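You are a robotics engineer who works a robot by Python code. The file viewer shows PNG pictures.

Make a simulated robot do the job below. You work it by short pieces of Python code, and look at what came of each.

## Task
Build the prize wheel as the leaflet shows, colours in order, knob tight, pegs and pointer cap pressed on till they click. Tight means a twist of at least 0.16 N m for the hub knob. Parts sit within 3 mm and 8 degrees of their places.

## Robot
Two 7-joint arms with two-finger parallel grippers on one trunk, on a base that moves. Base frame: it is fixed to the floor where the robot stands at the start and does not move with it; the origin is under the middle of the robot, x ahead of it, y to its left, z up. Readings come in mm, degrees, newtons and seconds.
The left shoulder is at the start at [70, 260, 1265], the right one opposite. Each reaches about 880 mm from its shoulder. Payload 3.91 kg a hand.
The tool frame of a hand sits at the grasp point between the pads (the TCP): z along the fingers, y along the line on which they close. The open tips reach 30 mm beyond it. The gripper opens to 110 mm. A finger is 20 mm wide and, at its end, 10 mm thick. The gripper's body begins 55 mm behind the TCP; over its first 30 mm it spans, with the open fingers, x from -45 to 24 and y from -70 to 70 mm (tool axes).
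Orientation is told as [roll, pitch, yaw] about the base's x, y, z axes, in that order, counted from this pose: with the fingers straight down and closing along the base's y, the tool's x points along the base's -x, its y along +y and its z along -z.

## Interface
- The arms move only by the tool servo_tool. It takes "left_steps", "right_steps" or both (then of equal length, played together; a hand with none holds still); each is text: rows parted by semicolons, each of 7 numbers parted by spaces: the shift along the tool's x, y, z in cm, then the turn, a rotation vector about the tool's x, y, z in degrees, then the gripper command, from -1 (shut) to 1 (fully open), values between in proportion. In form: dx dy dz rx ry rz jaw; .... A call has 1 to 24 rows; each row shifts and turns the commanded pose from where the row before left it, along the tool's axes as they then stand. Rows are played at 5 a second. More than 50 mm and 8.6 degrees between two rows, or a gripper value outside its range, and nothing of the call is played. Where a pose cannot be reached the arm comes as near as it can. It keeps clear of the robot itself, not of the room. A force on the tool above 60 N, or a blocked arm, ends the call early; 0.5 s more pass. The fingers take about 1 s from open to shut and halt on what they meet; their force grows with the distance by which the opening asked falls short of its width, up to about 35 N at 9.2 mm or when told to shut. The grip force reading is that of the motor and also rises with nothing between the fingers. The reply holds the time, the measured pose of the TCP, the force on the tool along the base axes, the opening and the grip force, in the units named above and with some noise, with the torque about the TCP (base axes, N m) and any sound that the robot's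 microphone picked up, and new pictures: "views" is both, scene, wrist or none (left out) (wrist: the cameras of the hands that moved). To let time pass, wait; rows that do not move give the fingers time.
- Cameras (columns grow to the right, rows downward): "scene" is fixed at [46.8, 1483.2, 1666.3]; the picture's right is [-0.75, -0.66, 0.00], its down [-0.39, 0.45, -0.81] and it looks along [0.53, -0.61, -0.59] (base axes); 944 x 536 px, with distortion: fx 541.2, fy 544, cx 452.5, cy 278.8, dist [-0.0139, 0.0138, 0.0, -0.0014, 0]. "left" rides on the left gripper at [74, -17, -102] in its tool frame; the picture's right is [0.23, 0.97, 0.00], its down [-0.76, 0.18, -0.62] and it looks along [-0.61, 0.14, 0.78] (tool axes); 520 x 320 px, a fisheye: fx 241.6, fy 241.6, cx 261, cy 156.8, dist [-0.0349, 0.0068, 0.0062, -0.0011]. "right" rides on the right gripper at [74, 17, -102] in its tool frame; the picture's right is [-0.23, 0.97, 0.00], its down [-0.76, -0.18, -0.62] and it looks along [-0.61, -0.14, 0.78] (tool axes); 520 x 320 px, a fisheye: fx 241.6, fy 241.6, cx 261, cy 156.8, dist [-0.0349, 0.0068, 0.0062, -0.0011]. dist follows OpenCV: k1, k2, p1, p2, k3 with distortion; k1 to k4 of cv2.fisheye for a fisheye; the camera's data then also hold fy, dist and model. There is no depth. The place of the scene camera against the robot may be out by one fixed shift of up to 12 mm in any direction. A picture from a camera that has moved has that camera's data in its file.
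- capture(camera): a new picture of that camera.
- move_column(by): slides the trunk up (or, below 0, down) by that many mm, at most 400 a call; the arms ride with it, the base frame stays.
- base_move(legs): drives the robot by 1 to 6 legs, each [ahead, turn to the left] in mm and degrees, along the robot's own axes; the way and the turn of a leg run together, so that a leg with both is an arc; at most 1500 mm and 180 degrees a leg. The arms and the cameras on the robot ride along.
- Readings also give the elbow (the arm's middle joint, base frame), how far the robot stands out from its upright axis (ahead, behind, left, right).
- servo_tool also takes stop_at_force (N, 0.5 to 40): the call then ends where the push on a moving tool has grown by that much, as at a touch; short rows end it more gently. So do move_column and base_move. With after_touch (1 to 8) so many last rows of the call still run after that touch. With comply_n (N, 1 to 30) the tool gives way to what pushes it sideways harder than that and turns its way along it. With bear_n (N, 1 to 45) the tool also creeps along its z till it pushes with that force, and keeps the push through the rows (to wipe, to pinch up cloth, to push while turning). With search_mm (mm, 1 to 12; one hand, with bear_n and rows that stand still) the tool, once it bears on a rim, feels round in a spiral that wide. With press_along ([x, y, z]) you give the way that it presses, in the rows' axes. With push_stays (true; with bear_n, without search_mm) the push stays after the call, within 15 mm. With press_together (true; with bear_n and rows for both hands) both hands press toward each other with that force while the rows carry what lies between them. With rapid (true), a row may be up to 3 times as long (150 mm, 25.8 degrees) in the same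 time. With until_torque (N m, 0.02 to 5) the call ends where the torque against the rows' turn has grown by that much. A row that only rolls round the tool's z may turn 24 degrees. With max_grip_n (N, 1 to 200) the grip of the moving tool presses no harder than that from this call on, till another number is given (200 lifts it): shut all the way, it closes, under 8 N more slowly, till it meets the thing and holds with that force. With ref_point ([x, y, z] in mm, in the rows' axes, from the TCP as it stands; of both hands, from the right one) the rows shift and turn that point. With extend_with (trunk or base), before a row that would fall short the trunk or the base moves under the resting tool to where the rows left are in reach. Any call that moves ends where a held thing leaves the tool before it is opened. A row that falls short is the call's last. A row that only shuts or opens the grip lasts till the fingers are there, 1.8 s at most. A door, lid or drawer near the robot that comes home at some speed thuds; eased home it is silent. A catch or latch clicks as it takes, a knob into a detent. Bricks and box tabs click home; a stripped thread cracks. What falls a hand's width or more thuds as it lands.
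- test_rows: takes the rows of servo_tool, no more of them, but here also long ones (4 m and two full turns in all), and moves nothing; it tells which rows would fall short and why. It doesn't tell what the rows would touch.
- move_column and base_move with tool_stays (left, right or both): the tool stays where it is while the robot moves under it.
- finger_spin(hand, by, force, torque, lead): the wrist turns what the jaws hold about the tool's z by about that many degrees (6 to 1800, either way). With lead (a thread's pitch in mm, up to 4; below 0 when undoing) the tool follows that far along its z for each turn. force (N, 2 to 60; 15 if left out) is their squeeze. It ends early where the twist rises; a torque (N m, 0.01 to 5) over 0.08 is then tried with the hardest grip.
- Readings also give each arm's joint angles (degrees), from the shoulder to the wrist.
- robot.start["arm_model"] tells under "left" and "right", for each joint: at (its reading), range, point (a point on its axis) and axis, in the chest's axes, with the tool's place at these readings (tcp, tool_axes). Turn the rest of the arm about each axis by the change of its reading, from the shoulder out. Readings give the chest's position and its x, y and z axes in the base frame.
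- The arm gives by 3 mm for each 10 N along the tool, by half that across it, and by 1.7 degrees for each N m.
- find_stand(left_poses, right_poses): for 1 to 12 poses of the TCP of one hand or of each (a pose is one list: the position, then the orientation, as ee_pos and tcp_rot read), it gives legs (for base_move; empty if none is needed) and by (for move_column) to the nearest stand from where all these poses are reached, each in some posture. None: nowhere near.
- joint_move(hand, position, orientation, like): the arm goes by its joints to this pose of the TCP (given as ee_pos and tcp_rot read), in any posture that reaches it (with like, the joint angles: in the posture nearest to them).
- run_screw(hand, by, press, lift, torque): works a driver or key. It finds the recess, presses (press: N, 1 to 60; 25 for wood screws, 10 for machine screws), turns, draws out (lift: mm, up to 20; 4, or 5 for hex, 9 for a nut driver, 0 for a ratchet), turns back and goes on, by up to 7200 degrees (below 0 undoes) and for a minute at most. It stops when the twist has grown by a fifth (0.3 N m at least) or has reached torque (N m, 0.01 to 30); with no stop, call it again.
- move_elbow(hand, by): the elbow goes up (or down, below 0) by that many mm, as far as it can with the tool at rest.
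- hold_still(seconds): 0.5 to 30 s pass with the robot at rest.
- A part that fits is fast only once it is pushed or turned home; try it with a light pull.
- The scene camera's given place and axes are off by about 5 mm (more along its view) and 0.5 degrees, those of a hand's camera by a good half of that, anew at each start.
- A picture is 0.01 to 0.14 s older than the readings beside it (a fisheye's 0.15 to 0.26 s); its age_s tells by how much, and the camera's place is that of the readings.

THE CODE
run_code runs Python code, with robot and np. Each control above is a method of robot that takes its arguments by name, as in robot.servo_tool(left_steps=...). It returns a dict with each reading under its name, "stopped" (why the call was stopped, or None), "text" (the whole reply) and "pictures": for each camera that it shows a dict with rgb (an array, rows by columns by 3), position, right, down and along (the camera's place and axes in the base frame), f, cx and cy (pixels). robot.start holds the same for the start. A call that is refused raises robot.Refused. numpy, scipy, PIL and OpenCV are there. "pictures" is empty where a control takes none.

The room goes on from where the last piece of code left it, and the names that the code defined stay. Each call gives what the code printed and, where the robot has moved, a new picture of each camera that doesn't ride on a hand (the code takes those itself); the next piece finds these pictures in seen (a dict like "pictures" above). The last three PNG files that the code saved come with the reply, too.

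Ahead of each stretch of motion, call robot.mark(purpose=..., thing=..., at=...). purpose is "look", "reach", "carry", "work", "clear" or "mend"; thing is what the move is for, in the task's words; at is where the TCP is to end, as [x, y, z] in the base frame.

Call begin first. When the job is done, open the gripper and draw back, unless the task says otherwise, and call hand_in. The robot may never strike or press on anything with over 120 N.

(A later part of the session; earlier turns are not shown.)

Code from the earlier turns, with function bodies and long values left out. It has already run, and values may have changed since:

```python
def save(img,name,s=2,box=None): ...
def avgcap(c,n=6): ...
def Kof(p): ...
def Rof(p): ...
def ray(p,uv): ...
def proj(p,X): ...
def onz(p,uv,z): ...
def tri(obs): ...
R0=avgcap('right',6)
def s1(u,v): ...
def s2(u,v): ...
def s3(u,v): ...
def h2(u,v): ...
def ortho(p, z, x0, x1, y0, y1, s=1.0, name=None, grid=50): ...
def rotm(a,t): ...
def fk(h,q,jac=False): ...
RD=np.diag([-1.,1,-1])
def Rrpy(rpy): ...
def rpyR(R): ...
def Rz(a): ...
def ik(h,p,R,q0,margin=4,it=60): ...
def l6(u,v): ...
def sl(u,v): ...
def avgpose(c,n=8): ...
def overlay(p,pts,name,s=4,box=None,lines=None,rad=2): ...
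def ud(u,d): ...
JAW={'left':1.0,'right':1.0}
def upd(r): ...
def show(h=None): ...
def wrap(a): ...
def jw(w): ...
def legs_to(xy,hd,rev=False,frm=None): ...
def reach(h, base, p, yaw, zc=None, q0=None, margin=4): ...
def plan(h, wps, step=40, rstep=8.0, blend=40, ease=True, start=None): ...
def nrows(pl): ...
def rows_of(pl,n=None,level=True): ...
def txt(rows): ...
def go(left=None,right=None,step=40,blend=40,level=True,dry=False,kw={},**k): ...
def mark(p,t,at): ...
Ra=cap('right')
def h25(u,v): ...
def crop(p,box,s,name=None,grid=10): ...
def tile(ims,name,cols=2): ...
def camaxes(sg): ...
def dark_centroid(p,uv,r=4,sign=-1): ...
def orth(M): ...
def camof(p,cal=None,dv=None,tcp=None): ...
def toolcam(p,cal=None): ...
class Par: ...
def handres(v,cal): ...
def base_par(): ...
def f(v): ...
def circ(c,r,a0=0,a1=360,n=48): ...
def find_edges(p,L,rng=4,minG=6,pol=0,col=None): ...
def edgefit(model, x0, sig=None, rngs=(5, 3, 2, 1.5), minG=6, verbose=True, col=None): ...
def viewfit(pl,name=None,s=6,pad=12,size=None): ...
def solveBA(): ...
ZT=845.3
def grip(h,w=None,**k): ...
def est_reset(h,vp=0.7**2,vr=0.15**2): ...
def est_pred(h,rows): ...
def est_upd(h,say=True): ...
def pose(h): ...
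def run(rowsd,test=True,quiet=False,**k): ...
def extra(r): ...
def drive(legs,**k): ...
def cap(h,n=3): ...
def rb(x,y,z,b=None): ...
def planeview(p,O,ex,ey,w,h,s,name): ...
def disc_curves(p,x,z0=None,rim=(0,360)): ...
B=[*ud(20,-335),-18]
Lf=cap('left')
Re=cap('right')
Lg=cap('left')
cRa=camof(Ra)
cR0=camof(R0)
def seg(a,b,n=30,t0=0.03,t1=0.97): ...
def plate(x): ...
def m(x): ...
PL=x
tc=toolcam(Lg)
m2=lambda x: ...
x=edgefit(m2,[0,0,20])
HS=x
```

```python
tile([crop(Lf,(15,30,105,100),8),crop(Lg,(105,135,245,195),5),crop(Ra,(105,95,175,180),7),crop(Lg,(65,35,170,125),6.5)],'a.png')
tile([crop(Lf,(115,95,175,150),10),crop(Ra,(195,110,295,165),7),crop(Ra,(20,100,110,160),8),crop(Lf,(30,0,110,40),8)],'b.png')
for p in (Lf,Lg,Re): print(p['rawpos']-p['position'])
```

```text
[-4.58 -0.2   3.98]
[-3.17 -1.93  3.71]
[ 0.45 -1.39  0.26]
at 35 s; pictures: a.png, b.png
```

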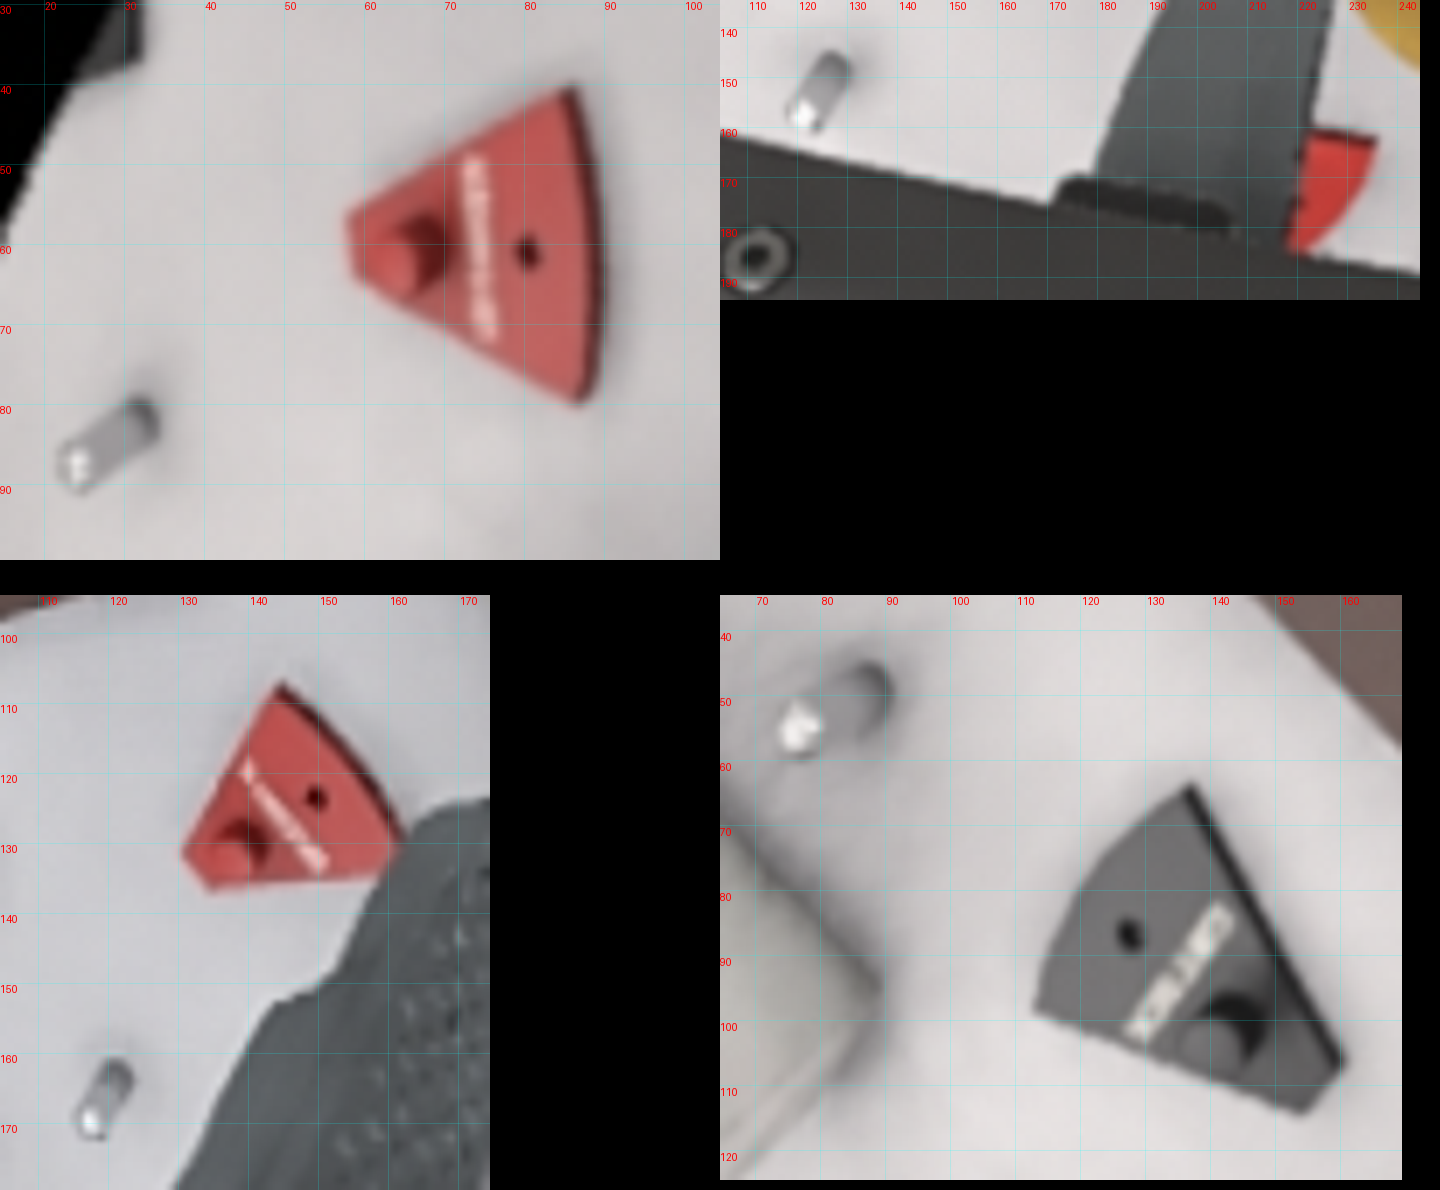

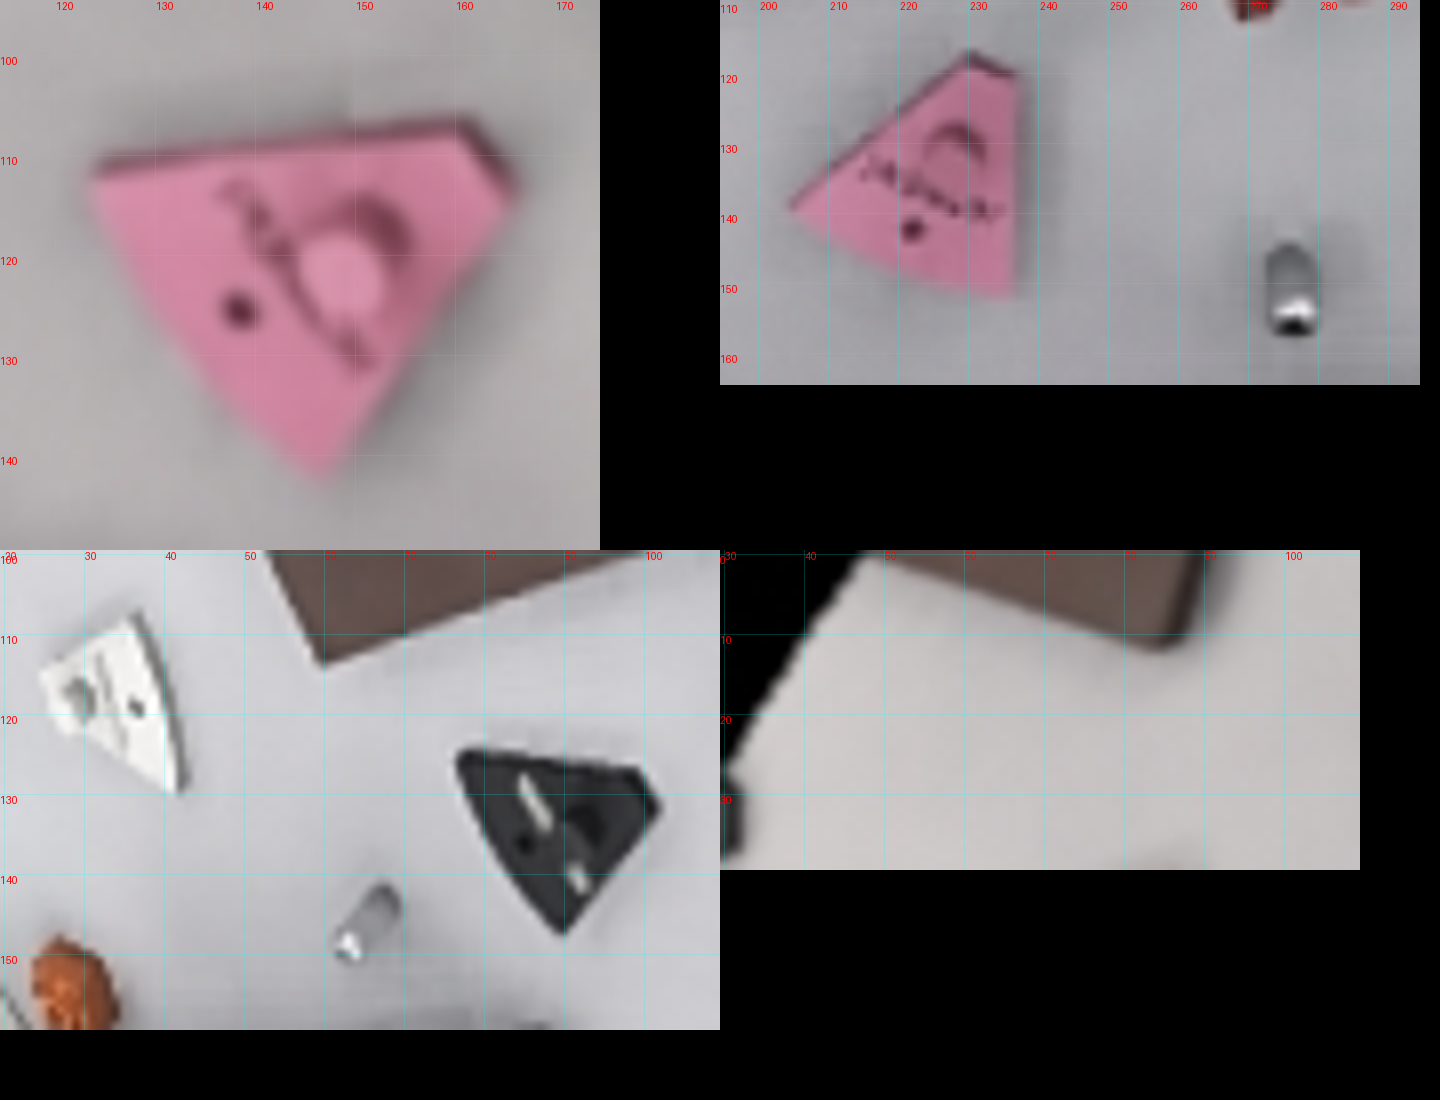

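```python
zw=ZT+6
print('red hole',onz(Lf,(80.4,61.2),zw),onz(cRa,(149.6,123.4),zw))
print('pink hole',onz(Lf,(138.5,125.6),zw),onz(cRa,(222,142.2),zw))
print('black hole',onz(Lg,(127.5,87),zw),onz(cRa,(85.2,136),zw))
print('pegE top',tri([(Lf,(24.2,87.6)),(Lg,(121.3,157.5))]),'foot',tri([(Lf,(31.5,82.5)),(Lg,(127,149))]),onz(cRa,(120.8,163.7),ZT))
print('red corner',tri([(Lf,(85,41)),(Lg,(235.5,163.5))]))
print('board corner',onz(Lg,h25(950,316),ZT+12),onz(cR0,h2(919,166),ZT+12))
for z in (851,853,855,857):
    print(z,'plate corner near-left: Lg',onz(Lg,h25(908,208),z),'Ra',onz(cRa,h25(262,16),z),'R0',onz(cR0,(434.7,89),z))
    print(z,'plate corner far-right: Lg',onz(Lg,h25(345,62),z),'Ra',onz(cRa,(59.7,114),z))
```

```text
red hole [[876.45 -14.21 851.3 ]] [[875.31 -16.53 851.3 ]]
pink hole [[931.24 127.51 851.3 ]] [[930.08 125.25 851.3 ]]
black hole [[ 891.52 -202.56  851.3 ]] [[ 888.61 -209.93  851.3 ]]
pegE top (array([ 975.71, -132.26,  873.58]), [0.8325901140555052, 0.8325901140553246]) foot (array([ 975.38, -131.96,  851.91]), [0.7289917650265251, 0.7289917650266208]) [[ 980.88 -141.39  845.3 ]]
red corner (array([839.68, -14.87, 853.08]), [0.18592713129734698, 0.18592713129765037])
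board corner [[624.73  32.21 857.3 ]] [[619.27  25.56 857.3 ]]
851 plate corner near-left: Lg [[625.99 -39.67 851.  ]] Ra [[628.31 -51.48 851.  ]] R0 [[632.09 -41.72 851.  ]]
851 plate corner far-right: Lg [[ 820.52 -255.28  851.  ]] Ra [[ 819.36 -268.09  851.  ]]
853 plate corner near-left: Lg [[626.41 -40.79 853.  ]] Ra [[628.5  -50.07 853.  ]] R0 [[631.01 -43.36 853.  ]]
853 plate corner far-right: Lg [[ 819.53 -254.84  853.  ]] Ra [[ 818.55 -265.55  853.  ]]
855 plate corner near-left: Lg [[626.83 -41.91 855.  ]] Ra [[628.68 -48.67 855.  ]] R0 [[629.93 -45.   855.  ]]
855 plate corner far-right: Lg [[ 818.55 -254.4   855.  ]] Ra [[ 817.73 -263.01  855.  ]]
857 plate corner near-left: Lg [[627.26 -43.03 857.  ]] Ra [[628.87 -47.27 857.  ]] R0 [[628.85 -46.64 857.  ]]
857 plate corner far-right: Lg [[ 817.57 -253.96  857.  ]] Ra [[ 816.91 -260.48  857.  ]]
at 35 s; pictures: none, as the robot has not moved
```

```python
def tool2w(h,v):
    p,R=pose(h);return p+R@np.array(v,float)
def tcp_for(target,off,yaw): return np.array(target,float)-Rz(yaw)@RD@np.array(off,float)
t=tcp_for([719.5,-120.2,940],[HS[0],HS[1],32.2],45);print(t)
go(left=[(t,45,-1)],step=25)
Lh=cap('left');save(Lh['rgb'],'l.png',2.5)
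def m(x):
    q=plate(x);out=[]
    for c in (Lg,Lh):
        out+=[(c,seg(q[2],q[1],30,.02,.33)),(c,seg(q[2],q[3],20,.02,.15)),(c,seg(q[0],q[1],20,.02,.35)),(c,seg(q[0],q[3],20,.02,.45))]
    return out
x=edgefit(m,[722,-150,5.2,858,172,222],rngs=(6,3,2,1.5));viewfit(m(x),'a.png',size=700)
crop(Lh,(235,55,295,115),10,'b.png')
```

```text
[ 718.94 -120.99  972.2 ]
  innov left [ 0.3 -0.2  0. ] [-0.07  0.07 -0.  ]
left p [719.2, -121.2, 972.2] rot [0.0, 0.1, 45.0] F [-0.3, 0.7, -2.0] T [-0.01, 0.02, 0.01] w 37.8 34.7 q [101, -4, -114, 83, -66, 13, -120]
  t 36.8 base [225.1, 33.1, -17.1] chest z 1264.1 stopped None
fit [ 722.2  -149.03    5.    856.49  173.29  229.51] n 180 med|res| 0.13 px
at 37 s; pictures: scene, l.png, a.png, b.png
```

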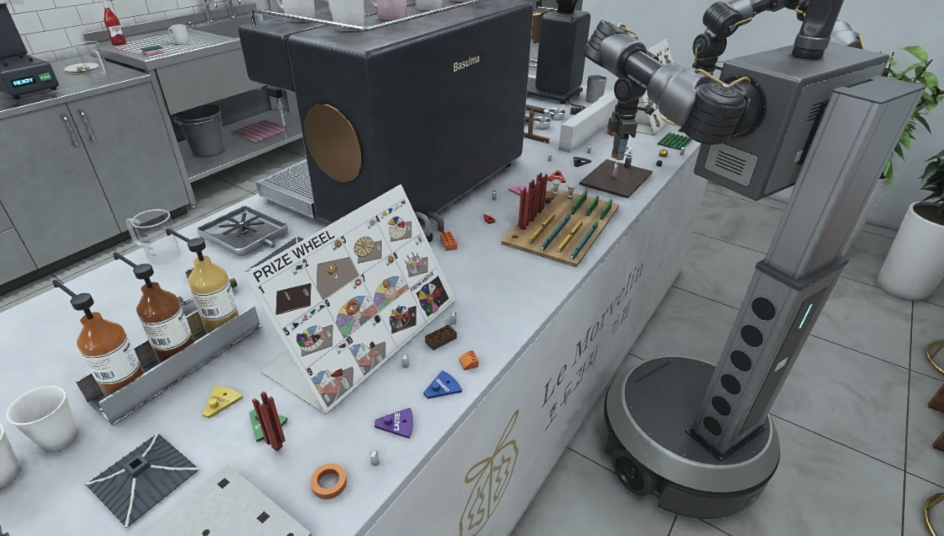

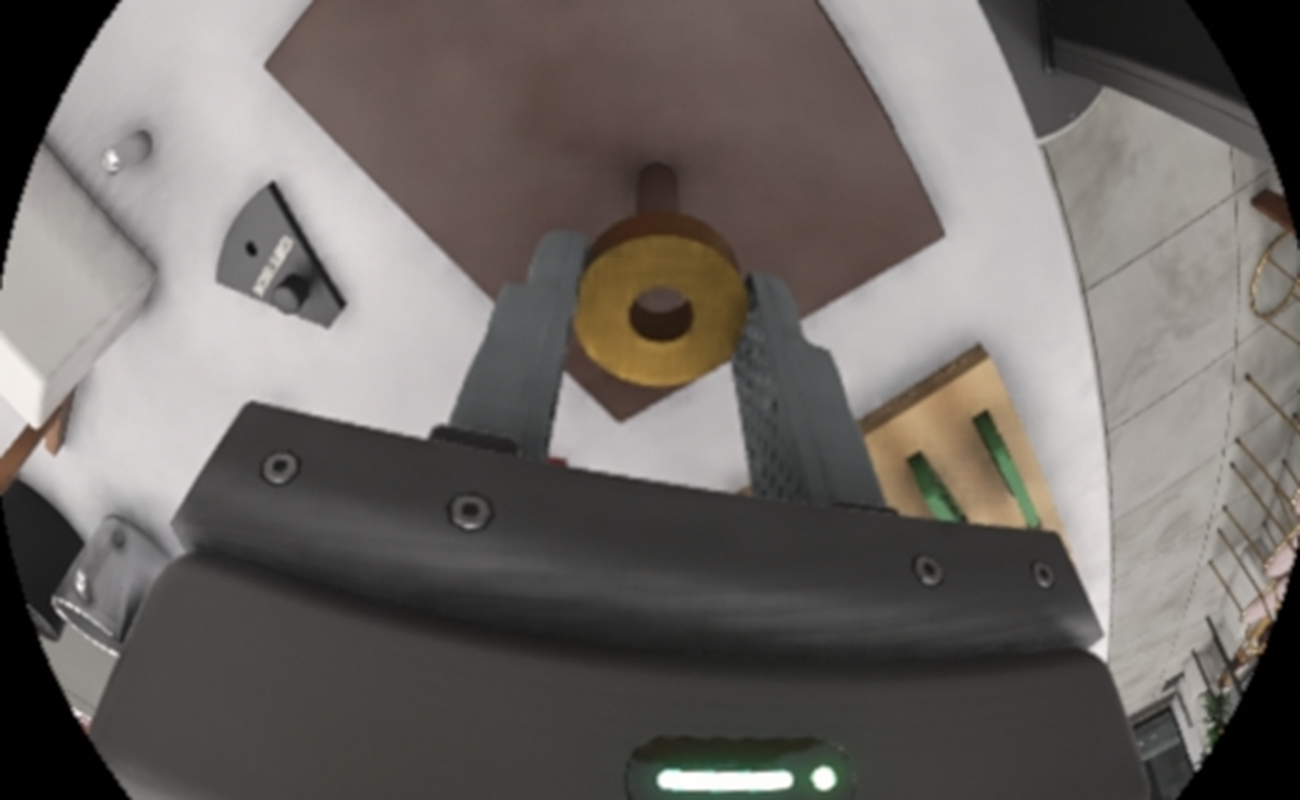

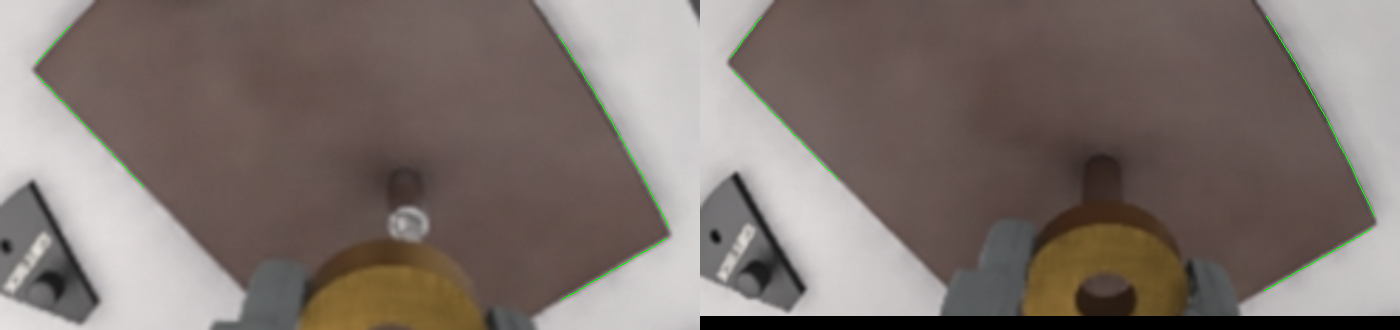

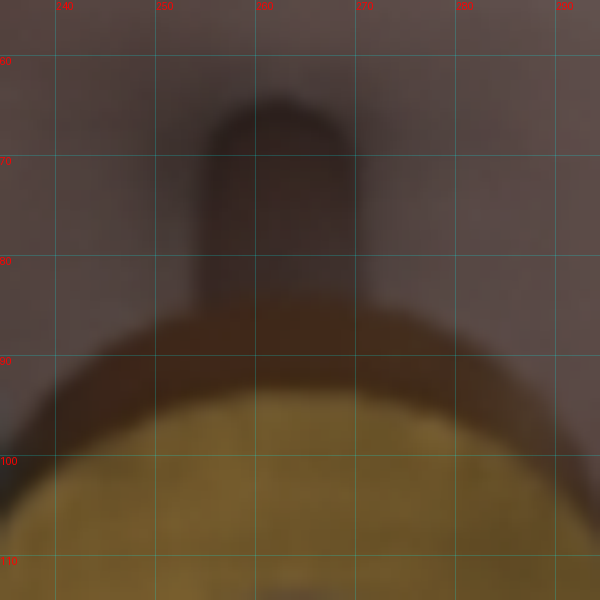

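```python
def cyl_sil(p,c,r,z0,z1,foot=True,n=14):
    v=p['position'][:2]-np.array(c[:2]);a=np.degrees(np.arctan2(v[1],v[0]));b=np.degrees(np.arccos(min(1,r/np.linalg.norm(v))))
    out=[]
    for sg in(1,-1):
        e=np.array(c[:2])+r*np.array([np.cos(np.radians(a+sg*b)),np.sin(np.radians(a+sg*b))])
        out.append((p,seg([*e,z0],[*e,z1],n,0,1)))
    if foot: out.append((p,circ([c[0],c[1],z0],r,a-b+10,a+b-10,n)))
    return out
ZP=856.5
m=lambda x:cyl_sil(Lh,x,x[2],ZP,ZP+24)
x=edgefit(m,[719.8,-119.5,6.6],rngs=(3,2,1.5),minG=2);
m2=lambda x:[(Lg,circ([x[0],x[1],x[2]],x[3],150,360))]
x2=edgefit(m2,[x[0],x[1],905,6.6],sig=[.5,.5,50,.3],rngs=(3,2,1.5),minG=2)
viewfit(m(x)+m2(x2),'a.png',size=500);print(plate([722.2,-149.03,5,856.5,173.3,229.5]))
```

```text
fit [ 720.15 -119.98    7.3 ] n 42 med|res| 0.10 px
fit [ 719.99 -119.95  907.59    6.86] n 48 med|res| 0.05 px
[array([625.88, -42.27, 856.5 ]), array([798.52, -27.16, 856.5 ]), array([ 818.52, -255.79,  856.5 ]), array([ 645.88, -270.9 ,  856.5 ])]
at 37 s; pictures: a.png
```

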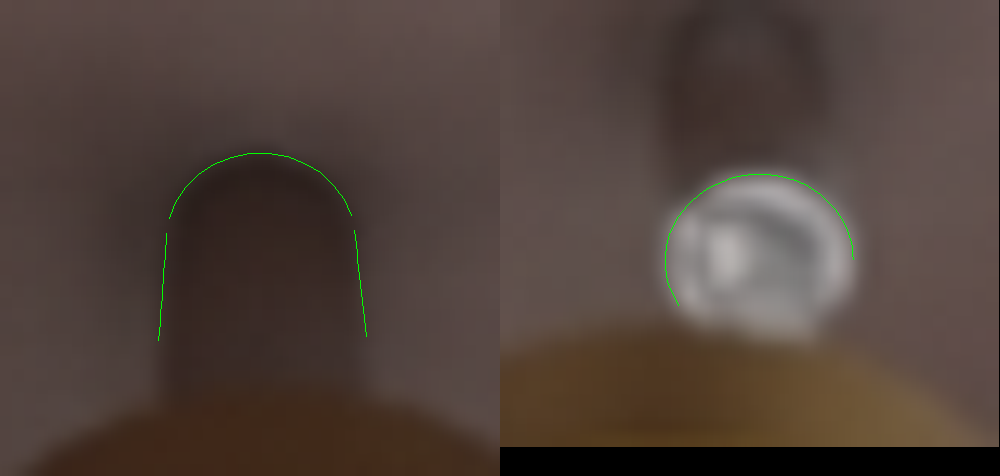

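```python
def down_rows(h,target,yaw=None,step=5.0,first=None):
    # straight rows to target; 'first' is a waypoint that takes the sideways correction
    wps=([(first,yaw,None)] if first is not None else [])+[(target,yaw,None)]
    pl=plan(h,wps,step=step,blend=0.01,ease=False);return rows_of(pl)
off=[HS[0],HS[1],32.2]
t1=tcp_for([720.1,-120,930],off,45);t2=tcp_for([720.1,-120,854],off,45)
mark('carry','spacer',t2)
r=run({'left':down_rows('left',t2,45,5,t1)},stop_at_force=5)
print('spacer bottom',tool2w('left',off))
Li=cap('left');save(Li['rgb'],'l.png',2.5)
```

```text
> stopped in row 18 (left hand): the force on the tool changed by as much as was asked; the commanded pose now lies on the row's line, as far along as the tool got
left p [719.7, -121.4, 891.3] rot [-0.1, 0.1, 45.0] F [0.2, -2.4, -2.9] T [-0.04, -0.02, -0.01] w 37.8 34.6 q [92, -6, -119, 78, -61, 8, -123]
  t 41.0 base [225.1, 33.1, -17.1] chest z 1264.0 stopped stopped in row 18 (left hand): the force on the tool changed by as much as was asked; the commanded pose now lies on the row's line, as far along as the tool got
spacer bottom [ 720.26 -120.69  859.1 ]
at 41 s; pictures: scene, l.png
```

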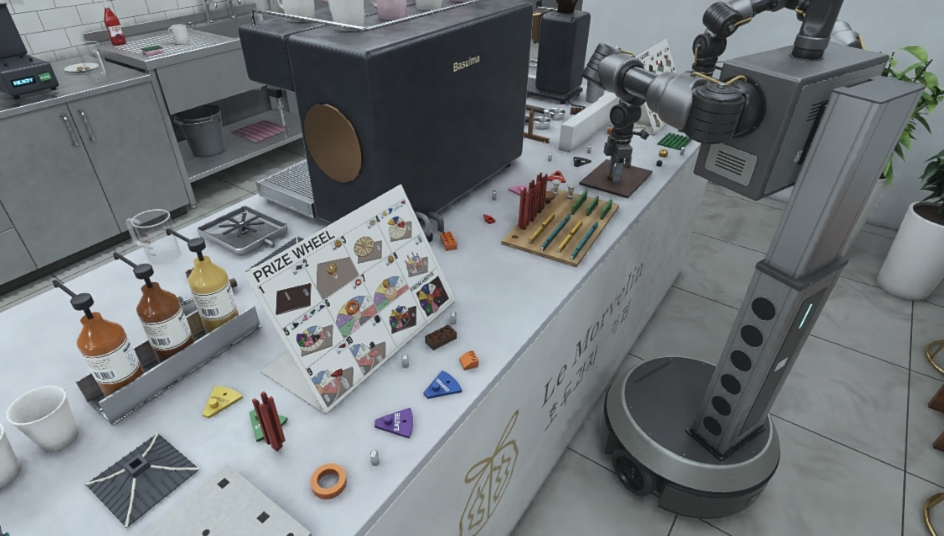

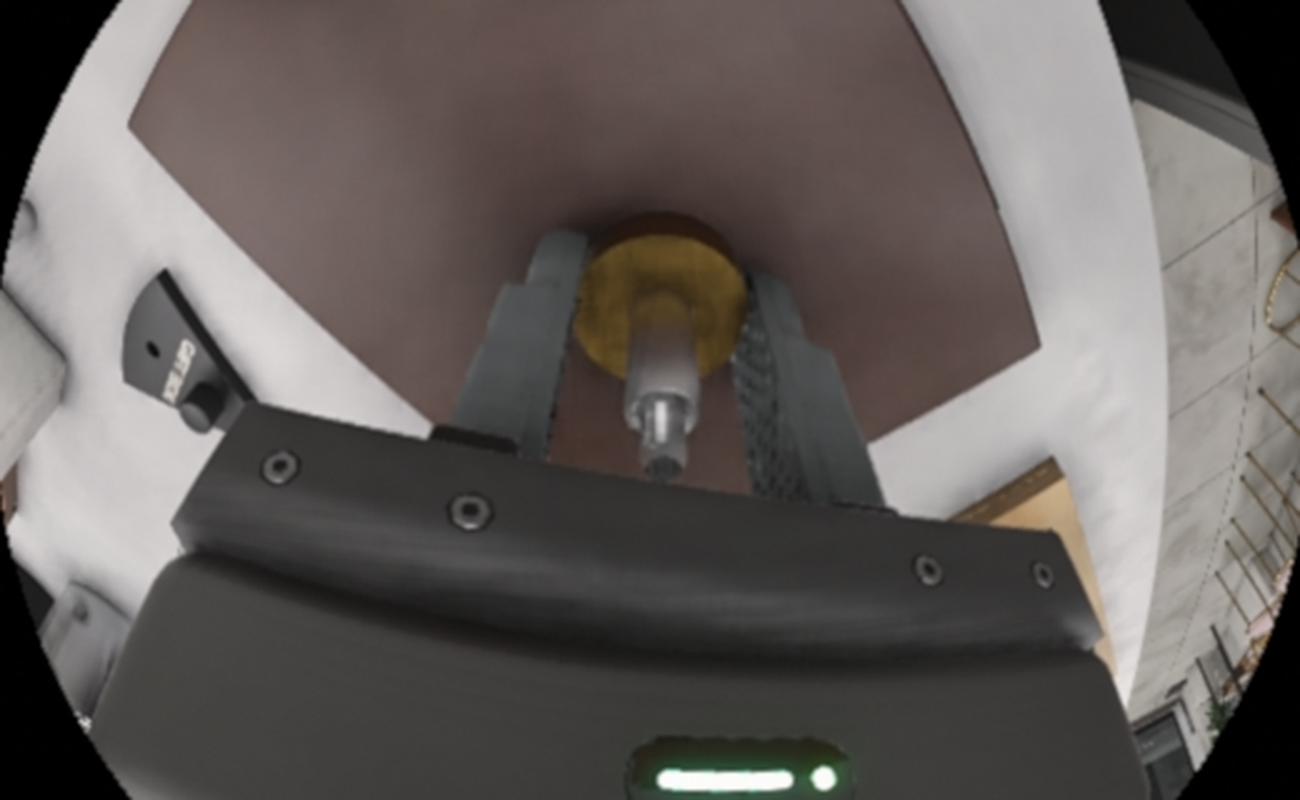

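```python
def m(x):
    q=plate(x);out=[]
    for c in (Lg,Lh,Li):
        out+=[(c,seg(q[2],q[1],30,.02,.33)),(c,seg(q[2],q[3],20,.02,.15)),(c,seg(q[0],q[1],20,.02,.3)),(c,seg(q[0],q[3],20,.02,.45))]
    return out
x=edgefit(m,[722.2,-149,5,856.5,173.3,229.5],rngs=(4,2,1.5))
def m(y):
    q=plate([y[0],y[1],y[2],y[3],x[4],x[5]]);c=Li
    return [(c,seg(q[2],q[1],30,.02,.45)),(c,seg(q[2],q[3],20,.02,.15)),(c,seg(q[0],q[1],20,.02,.35)),(c,seg(q[0],q[3],20,.02,.45))]
y=edgefit(m,x[:4],rngs=(3,2,1.5))
ax=tool2w('left',off)
m3=lambda x:cyl_sil(Li,x,x[2],880,904,False)+[(Li,circ([x[0],x[1],x[3]],x[2],-30,150))]
x3=edgefit(m3,[ax[0],ax[1],7,908],sig=[.7,.7,1,10],rngs=(3,2,1.5));viewfit(m3(x3),'a.png',size=700,pad=25)
print(tri([(Li,h25(662,467)),(cRa,(63.3,75.3))]))
for z in(922,924,926,928):print(onz(Li,h25(662,467),z))
```

```text
fit [ 722.37 -149.1     5.02  856.65  172.99  229.33] n 270 med|res| 0.15 px
fit [ 722.57 -149.15    5.02  856.57] n 90 med|res| 0.06 px
fit [ 720.35 -120.75    6.95  906.46] n 54 med|res| 0.29 px
(array([ 718.9 , -123.7 ,  924.05]), [0.14756455685329836, 0.14756455685323863])
[[ 719.81 -121.9   922.  ]]
[[ 718.77 -123.68  924.  ]]
[[ 717.72 -125.46  926.  ]]
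[[ 716.67 -127.24  928.  ]]
at 41 s; pictures: a.png
```

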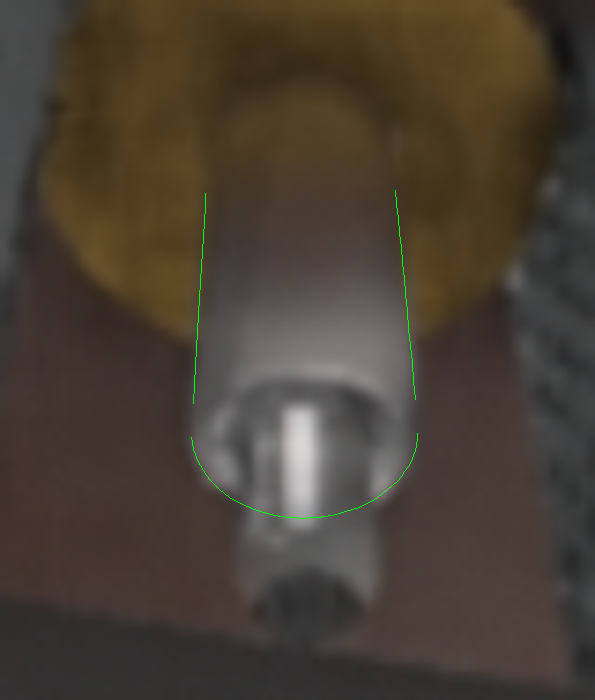

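```python
AX=np.array([720.3,-120.5]);ZP=856.6;PLW,PLH=173.0,229.4
def still(h,n,j=None): return [np.r_[np.zeros(6),JAW[h] if j is None else j] for _ in range(n)]
def both(lr,rr,**k):
    n=max(len(lr),len(rr))
    lr=lr+[np.r_[np.zeros(6),lr[-1][6]]]*(n-len(lr));rr=rr+[np.r_[np.zeros(6),rr[-1][6]]]*(n-len(rr))
    return run({'left':lr,'right':rr},**k)
mark('clear','spacer',rb(440,290,1060))
grip('left',56,quiet=True)
p,_=pose('left')
lr=rows_of(plan('left',[([p[0],p[1],1010],45,jw(56)),([715,20,1060],65,jw(50)),(rb(440,290,1060),95,jw(45))],blend=50))
offD=[0.39,-0.33,45.0]
t=tcp_for([*AX,932],offD,74)
rr=still('right',7)+rows_of(plan('right',[([t[0]-10,t[1]-25,1030],72,-1),(t,74,-1)],step=32,blend=45))
mark('carry','wheel disc',tcp_for([*AX,870.6],offD,74))
both(lr,rr)
Rf=cap('right');save(Rf['rgb'],'r.png',2.5);Lj=cap('left');save(Lj['rgb'],'l.png',2.5)
```

```text
> left_mean force: [-0.25, -0.23, -0.26]
  > right_mean force: [-0.18, 0.2, -2.79]
  innov left [-0.2  1.2  0.7] [0.35 0.35 0.1 ]
  innov left [-2.9  0.1  1.4] [-0.09 -0.11 -0.1 ]
  innov right [-2.3  0.7  0.1] [ 0.  0. -0.]
left p [727.9, 181.0, 1061.4] rot [-0.1, 0.1, 94.9] F [-0.3, 0.1, 0.4] T [0.0, 0.01, -0.01] w 45.0 0.0 q [118, 42, -117, 125, -72, 12, -79]
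right p [717.8, -119.3, 977.1] rot [0.0, 0.0, 74.0] F [0.7, -0.8, -2.2] T [0.0, -0.01, -0.01] w 35.3 35.2 q [105, -5, -121, 86, -58, 17, 91]
  t 45.7 base [225.1, 33.1, -17.1] chest z 1265.4 stopped None
at 46 s; pictures: scene, r.png, l.png
```

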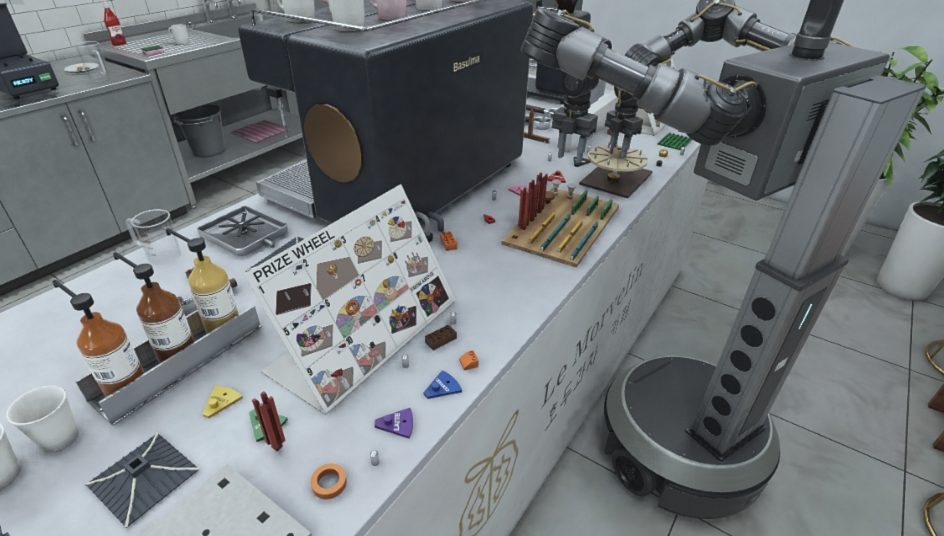

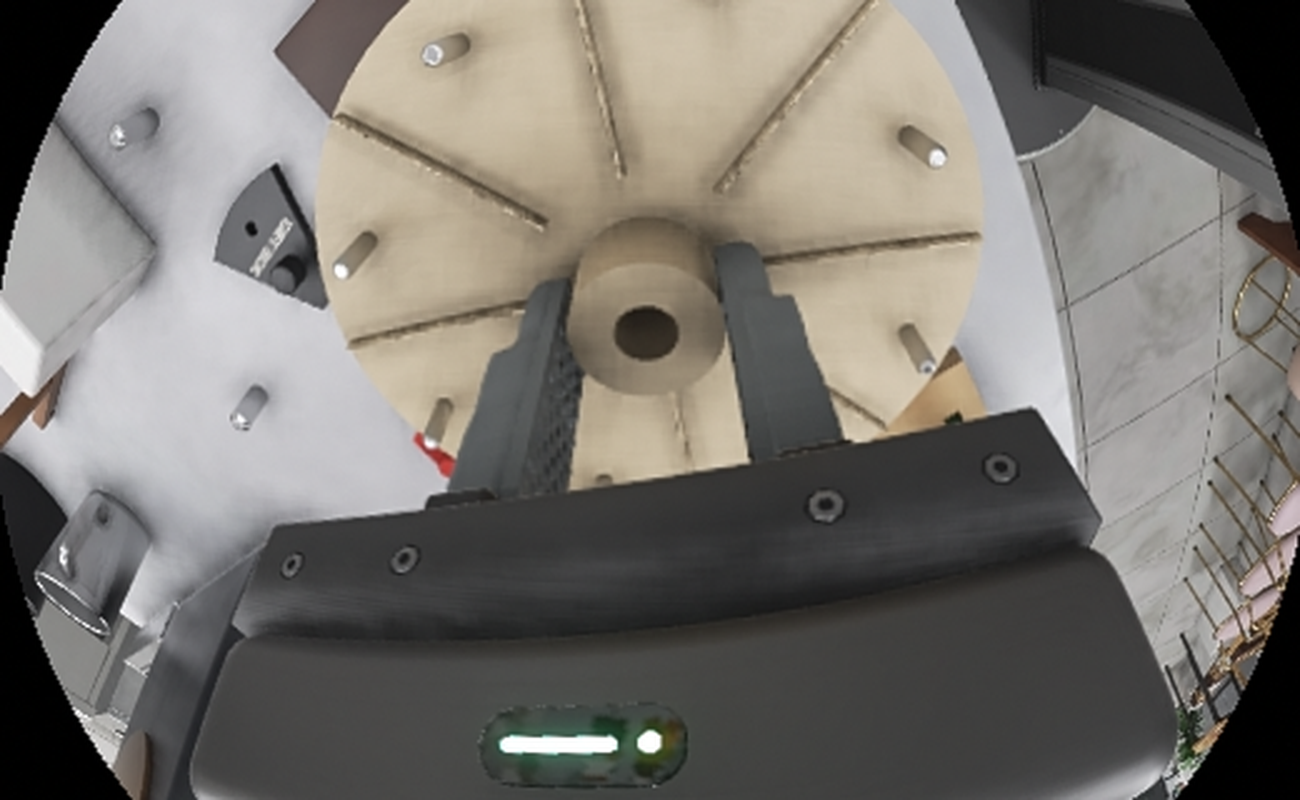

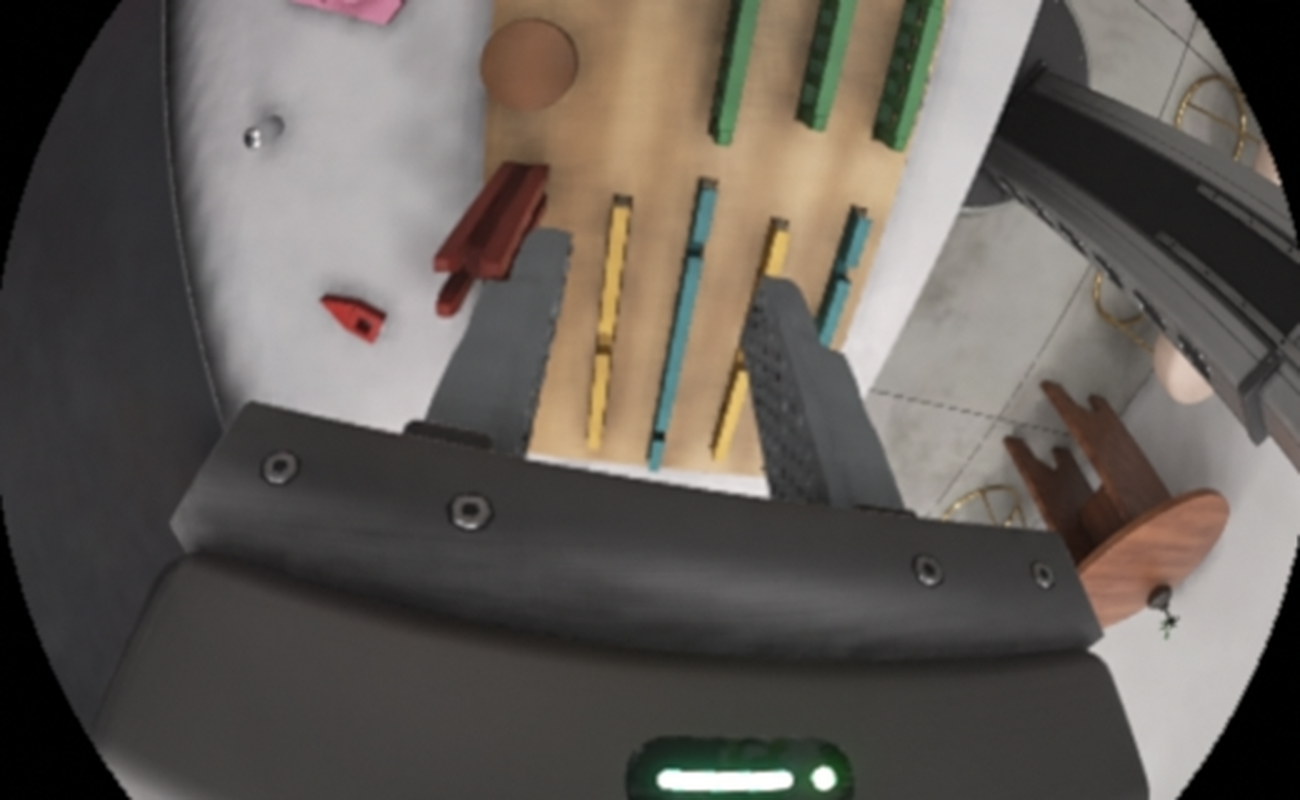

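```python
ZW=853
for nm,c,uv in(('Lg',Lg,(127.5,87)),('Lh',Lh,h25(251,248)),('Li',Li,h25(152,348)),('Rf',Rf,h25(251,228))):
    uv=dark_centroid(c,uv,4);print(nm,np.round(uv,1),onz(c,uv,ZW))
print(tri([(c,dark_centroid(c,uv,4)) for c,uv in((Lg,(127.5,87)),(Lh,h25(251,248)),(Li,h25(152,348)))]))
def m(y):
    q=plate([y[0],y[1],5.02,ZP,PLW,PLH]);c=Rf
    return [(c,seg(q[2],q[1],20,.02,.16)),(c,seg(q[2],q[3],20,.02,.12))]
y=edgefit(m,[722.4,-149.1],rngs=(4,2,1.5));viewfit(m(y),'a.png',size=500)
print(pose('right')[0],tool2w('right',offD))
```

```text
Lg [127.6  86.9] [[ 890.03 -202.45  853.  ]]
Lh [100.   99.2] [[ 889.3  -203.13  853.  ]]
Li [ 60.8 139.5] [[ 888.82 -202.8   853.  ]]
Rf [100.1  91.1] [[ 889.08 -204.82  853.  ]]
(array([ 890.8 , -202.92,  851.67]), [0.4630943849280406, 0.3891463708220963, 0.08116350000428195])
fit [ 722.04 -150.68] n 40 med|res| 0.05 px
[ 719.25 -119.77  977.04] [ 719.46 -120.23  932.04]
at 46 s; pictures: a.png
```

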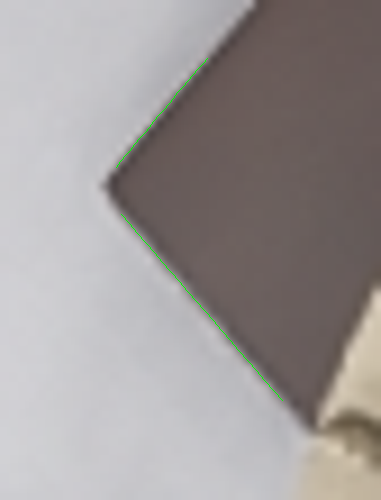

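```python
t1=tcp_for([720,-121.5,925],offD,74);t2=tcp_for([720,-121.5,867],offD,74)
mark('carry','wheel disc',t2)
r=run({'right':down_rows('right',t2,74,4.5,t1)},stop_at_force=6)
print('disc bottom',tool2w('right',offD))
Rg=cap('right');save(Rg['rgb'],'r.png',2.5)
```

```text
> stopped in row 15 (right hand): the force on the tool changed by as much as was asked; the commanded pose now lies on the row's line, as far along as the tool got
right p [720.0, -119.7, 918.8] rot [0.0, 0.0, 73.9] F [-0.3, 0.0, -2.6] T [-0.03, 0.02, 0.02] w 35.3 34.7 q [98, -6, -124, 82, -56, 13, 89]
  t 49.3 base [225.1, 33.1, -17.1] chest z 1265.3 stopped stopped in row 15 (right hand): the force on the tool changed by as much as was asked; the commanded pose now lies on the row's line, as far along as the tool got
disc bottom [ 720.21 -120.17  873.8 ]
at 49 s; pictures: scene, r.png
```

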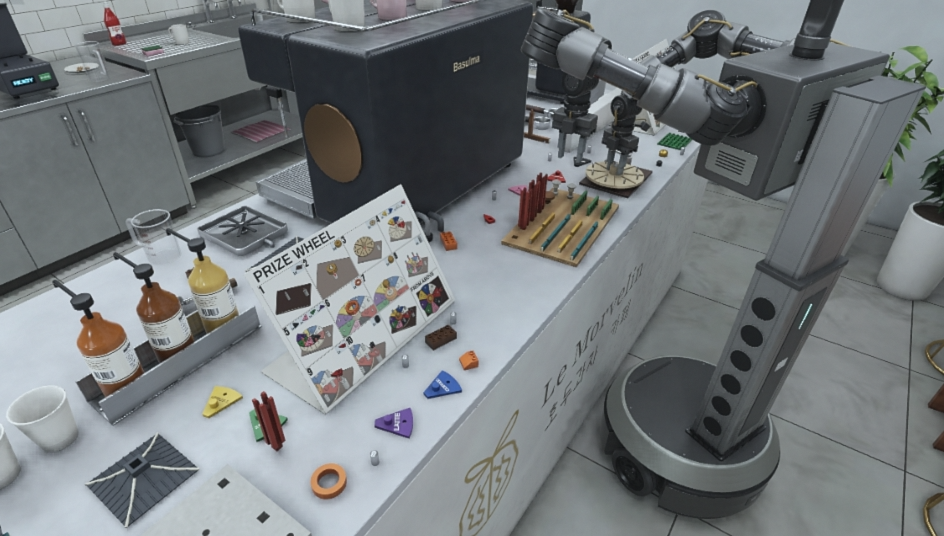

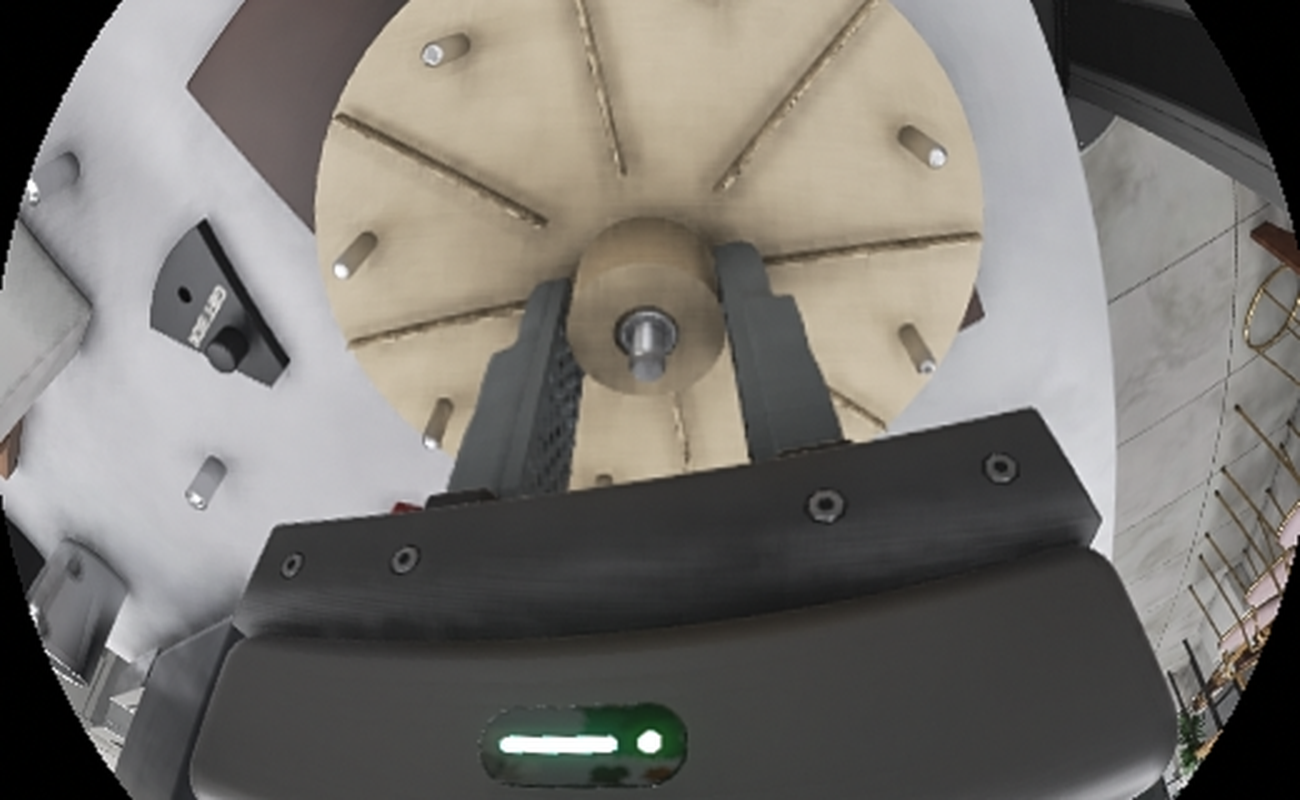

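```python
mark('clear','wheel disc',[700,-170,1040])
run({'right':[np.r_[0,0,0.15,0,0,0,-1],np.r_[np.zeros(6),jw(54)]]},test=False,quiet=True)
Rh=cap('right')
p,_=pose('right')
go(right=[([p[0],p[1],1000],76,jw(54)),(rb(470,-200,1060),92,jw(45))],blend=50)
Ri=cap('right');save(Ri['rgb'],'r.png',2.5)
```

```text
innov right [1.9 0.2 1.4] [-0.1   0.03  0.  ]
  innov right [-0.5 -1.2 -0.4] [-0.11  0.2  -0.  ]
right p [615.0, -297.5, 1059.6] rot [0.2, 0.1, 92.0] F [0.3, 0.5, 0.2] T [0.02, -0.02, -0.02] w 59.7 0.1 q [120, 26, -124, 117, -60, 16, 69]
  t 52.9 base [225.1, 33.1, -17.1] chest z 1265.0 stopped None
at 53 s; pictures: scene, r.png
```

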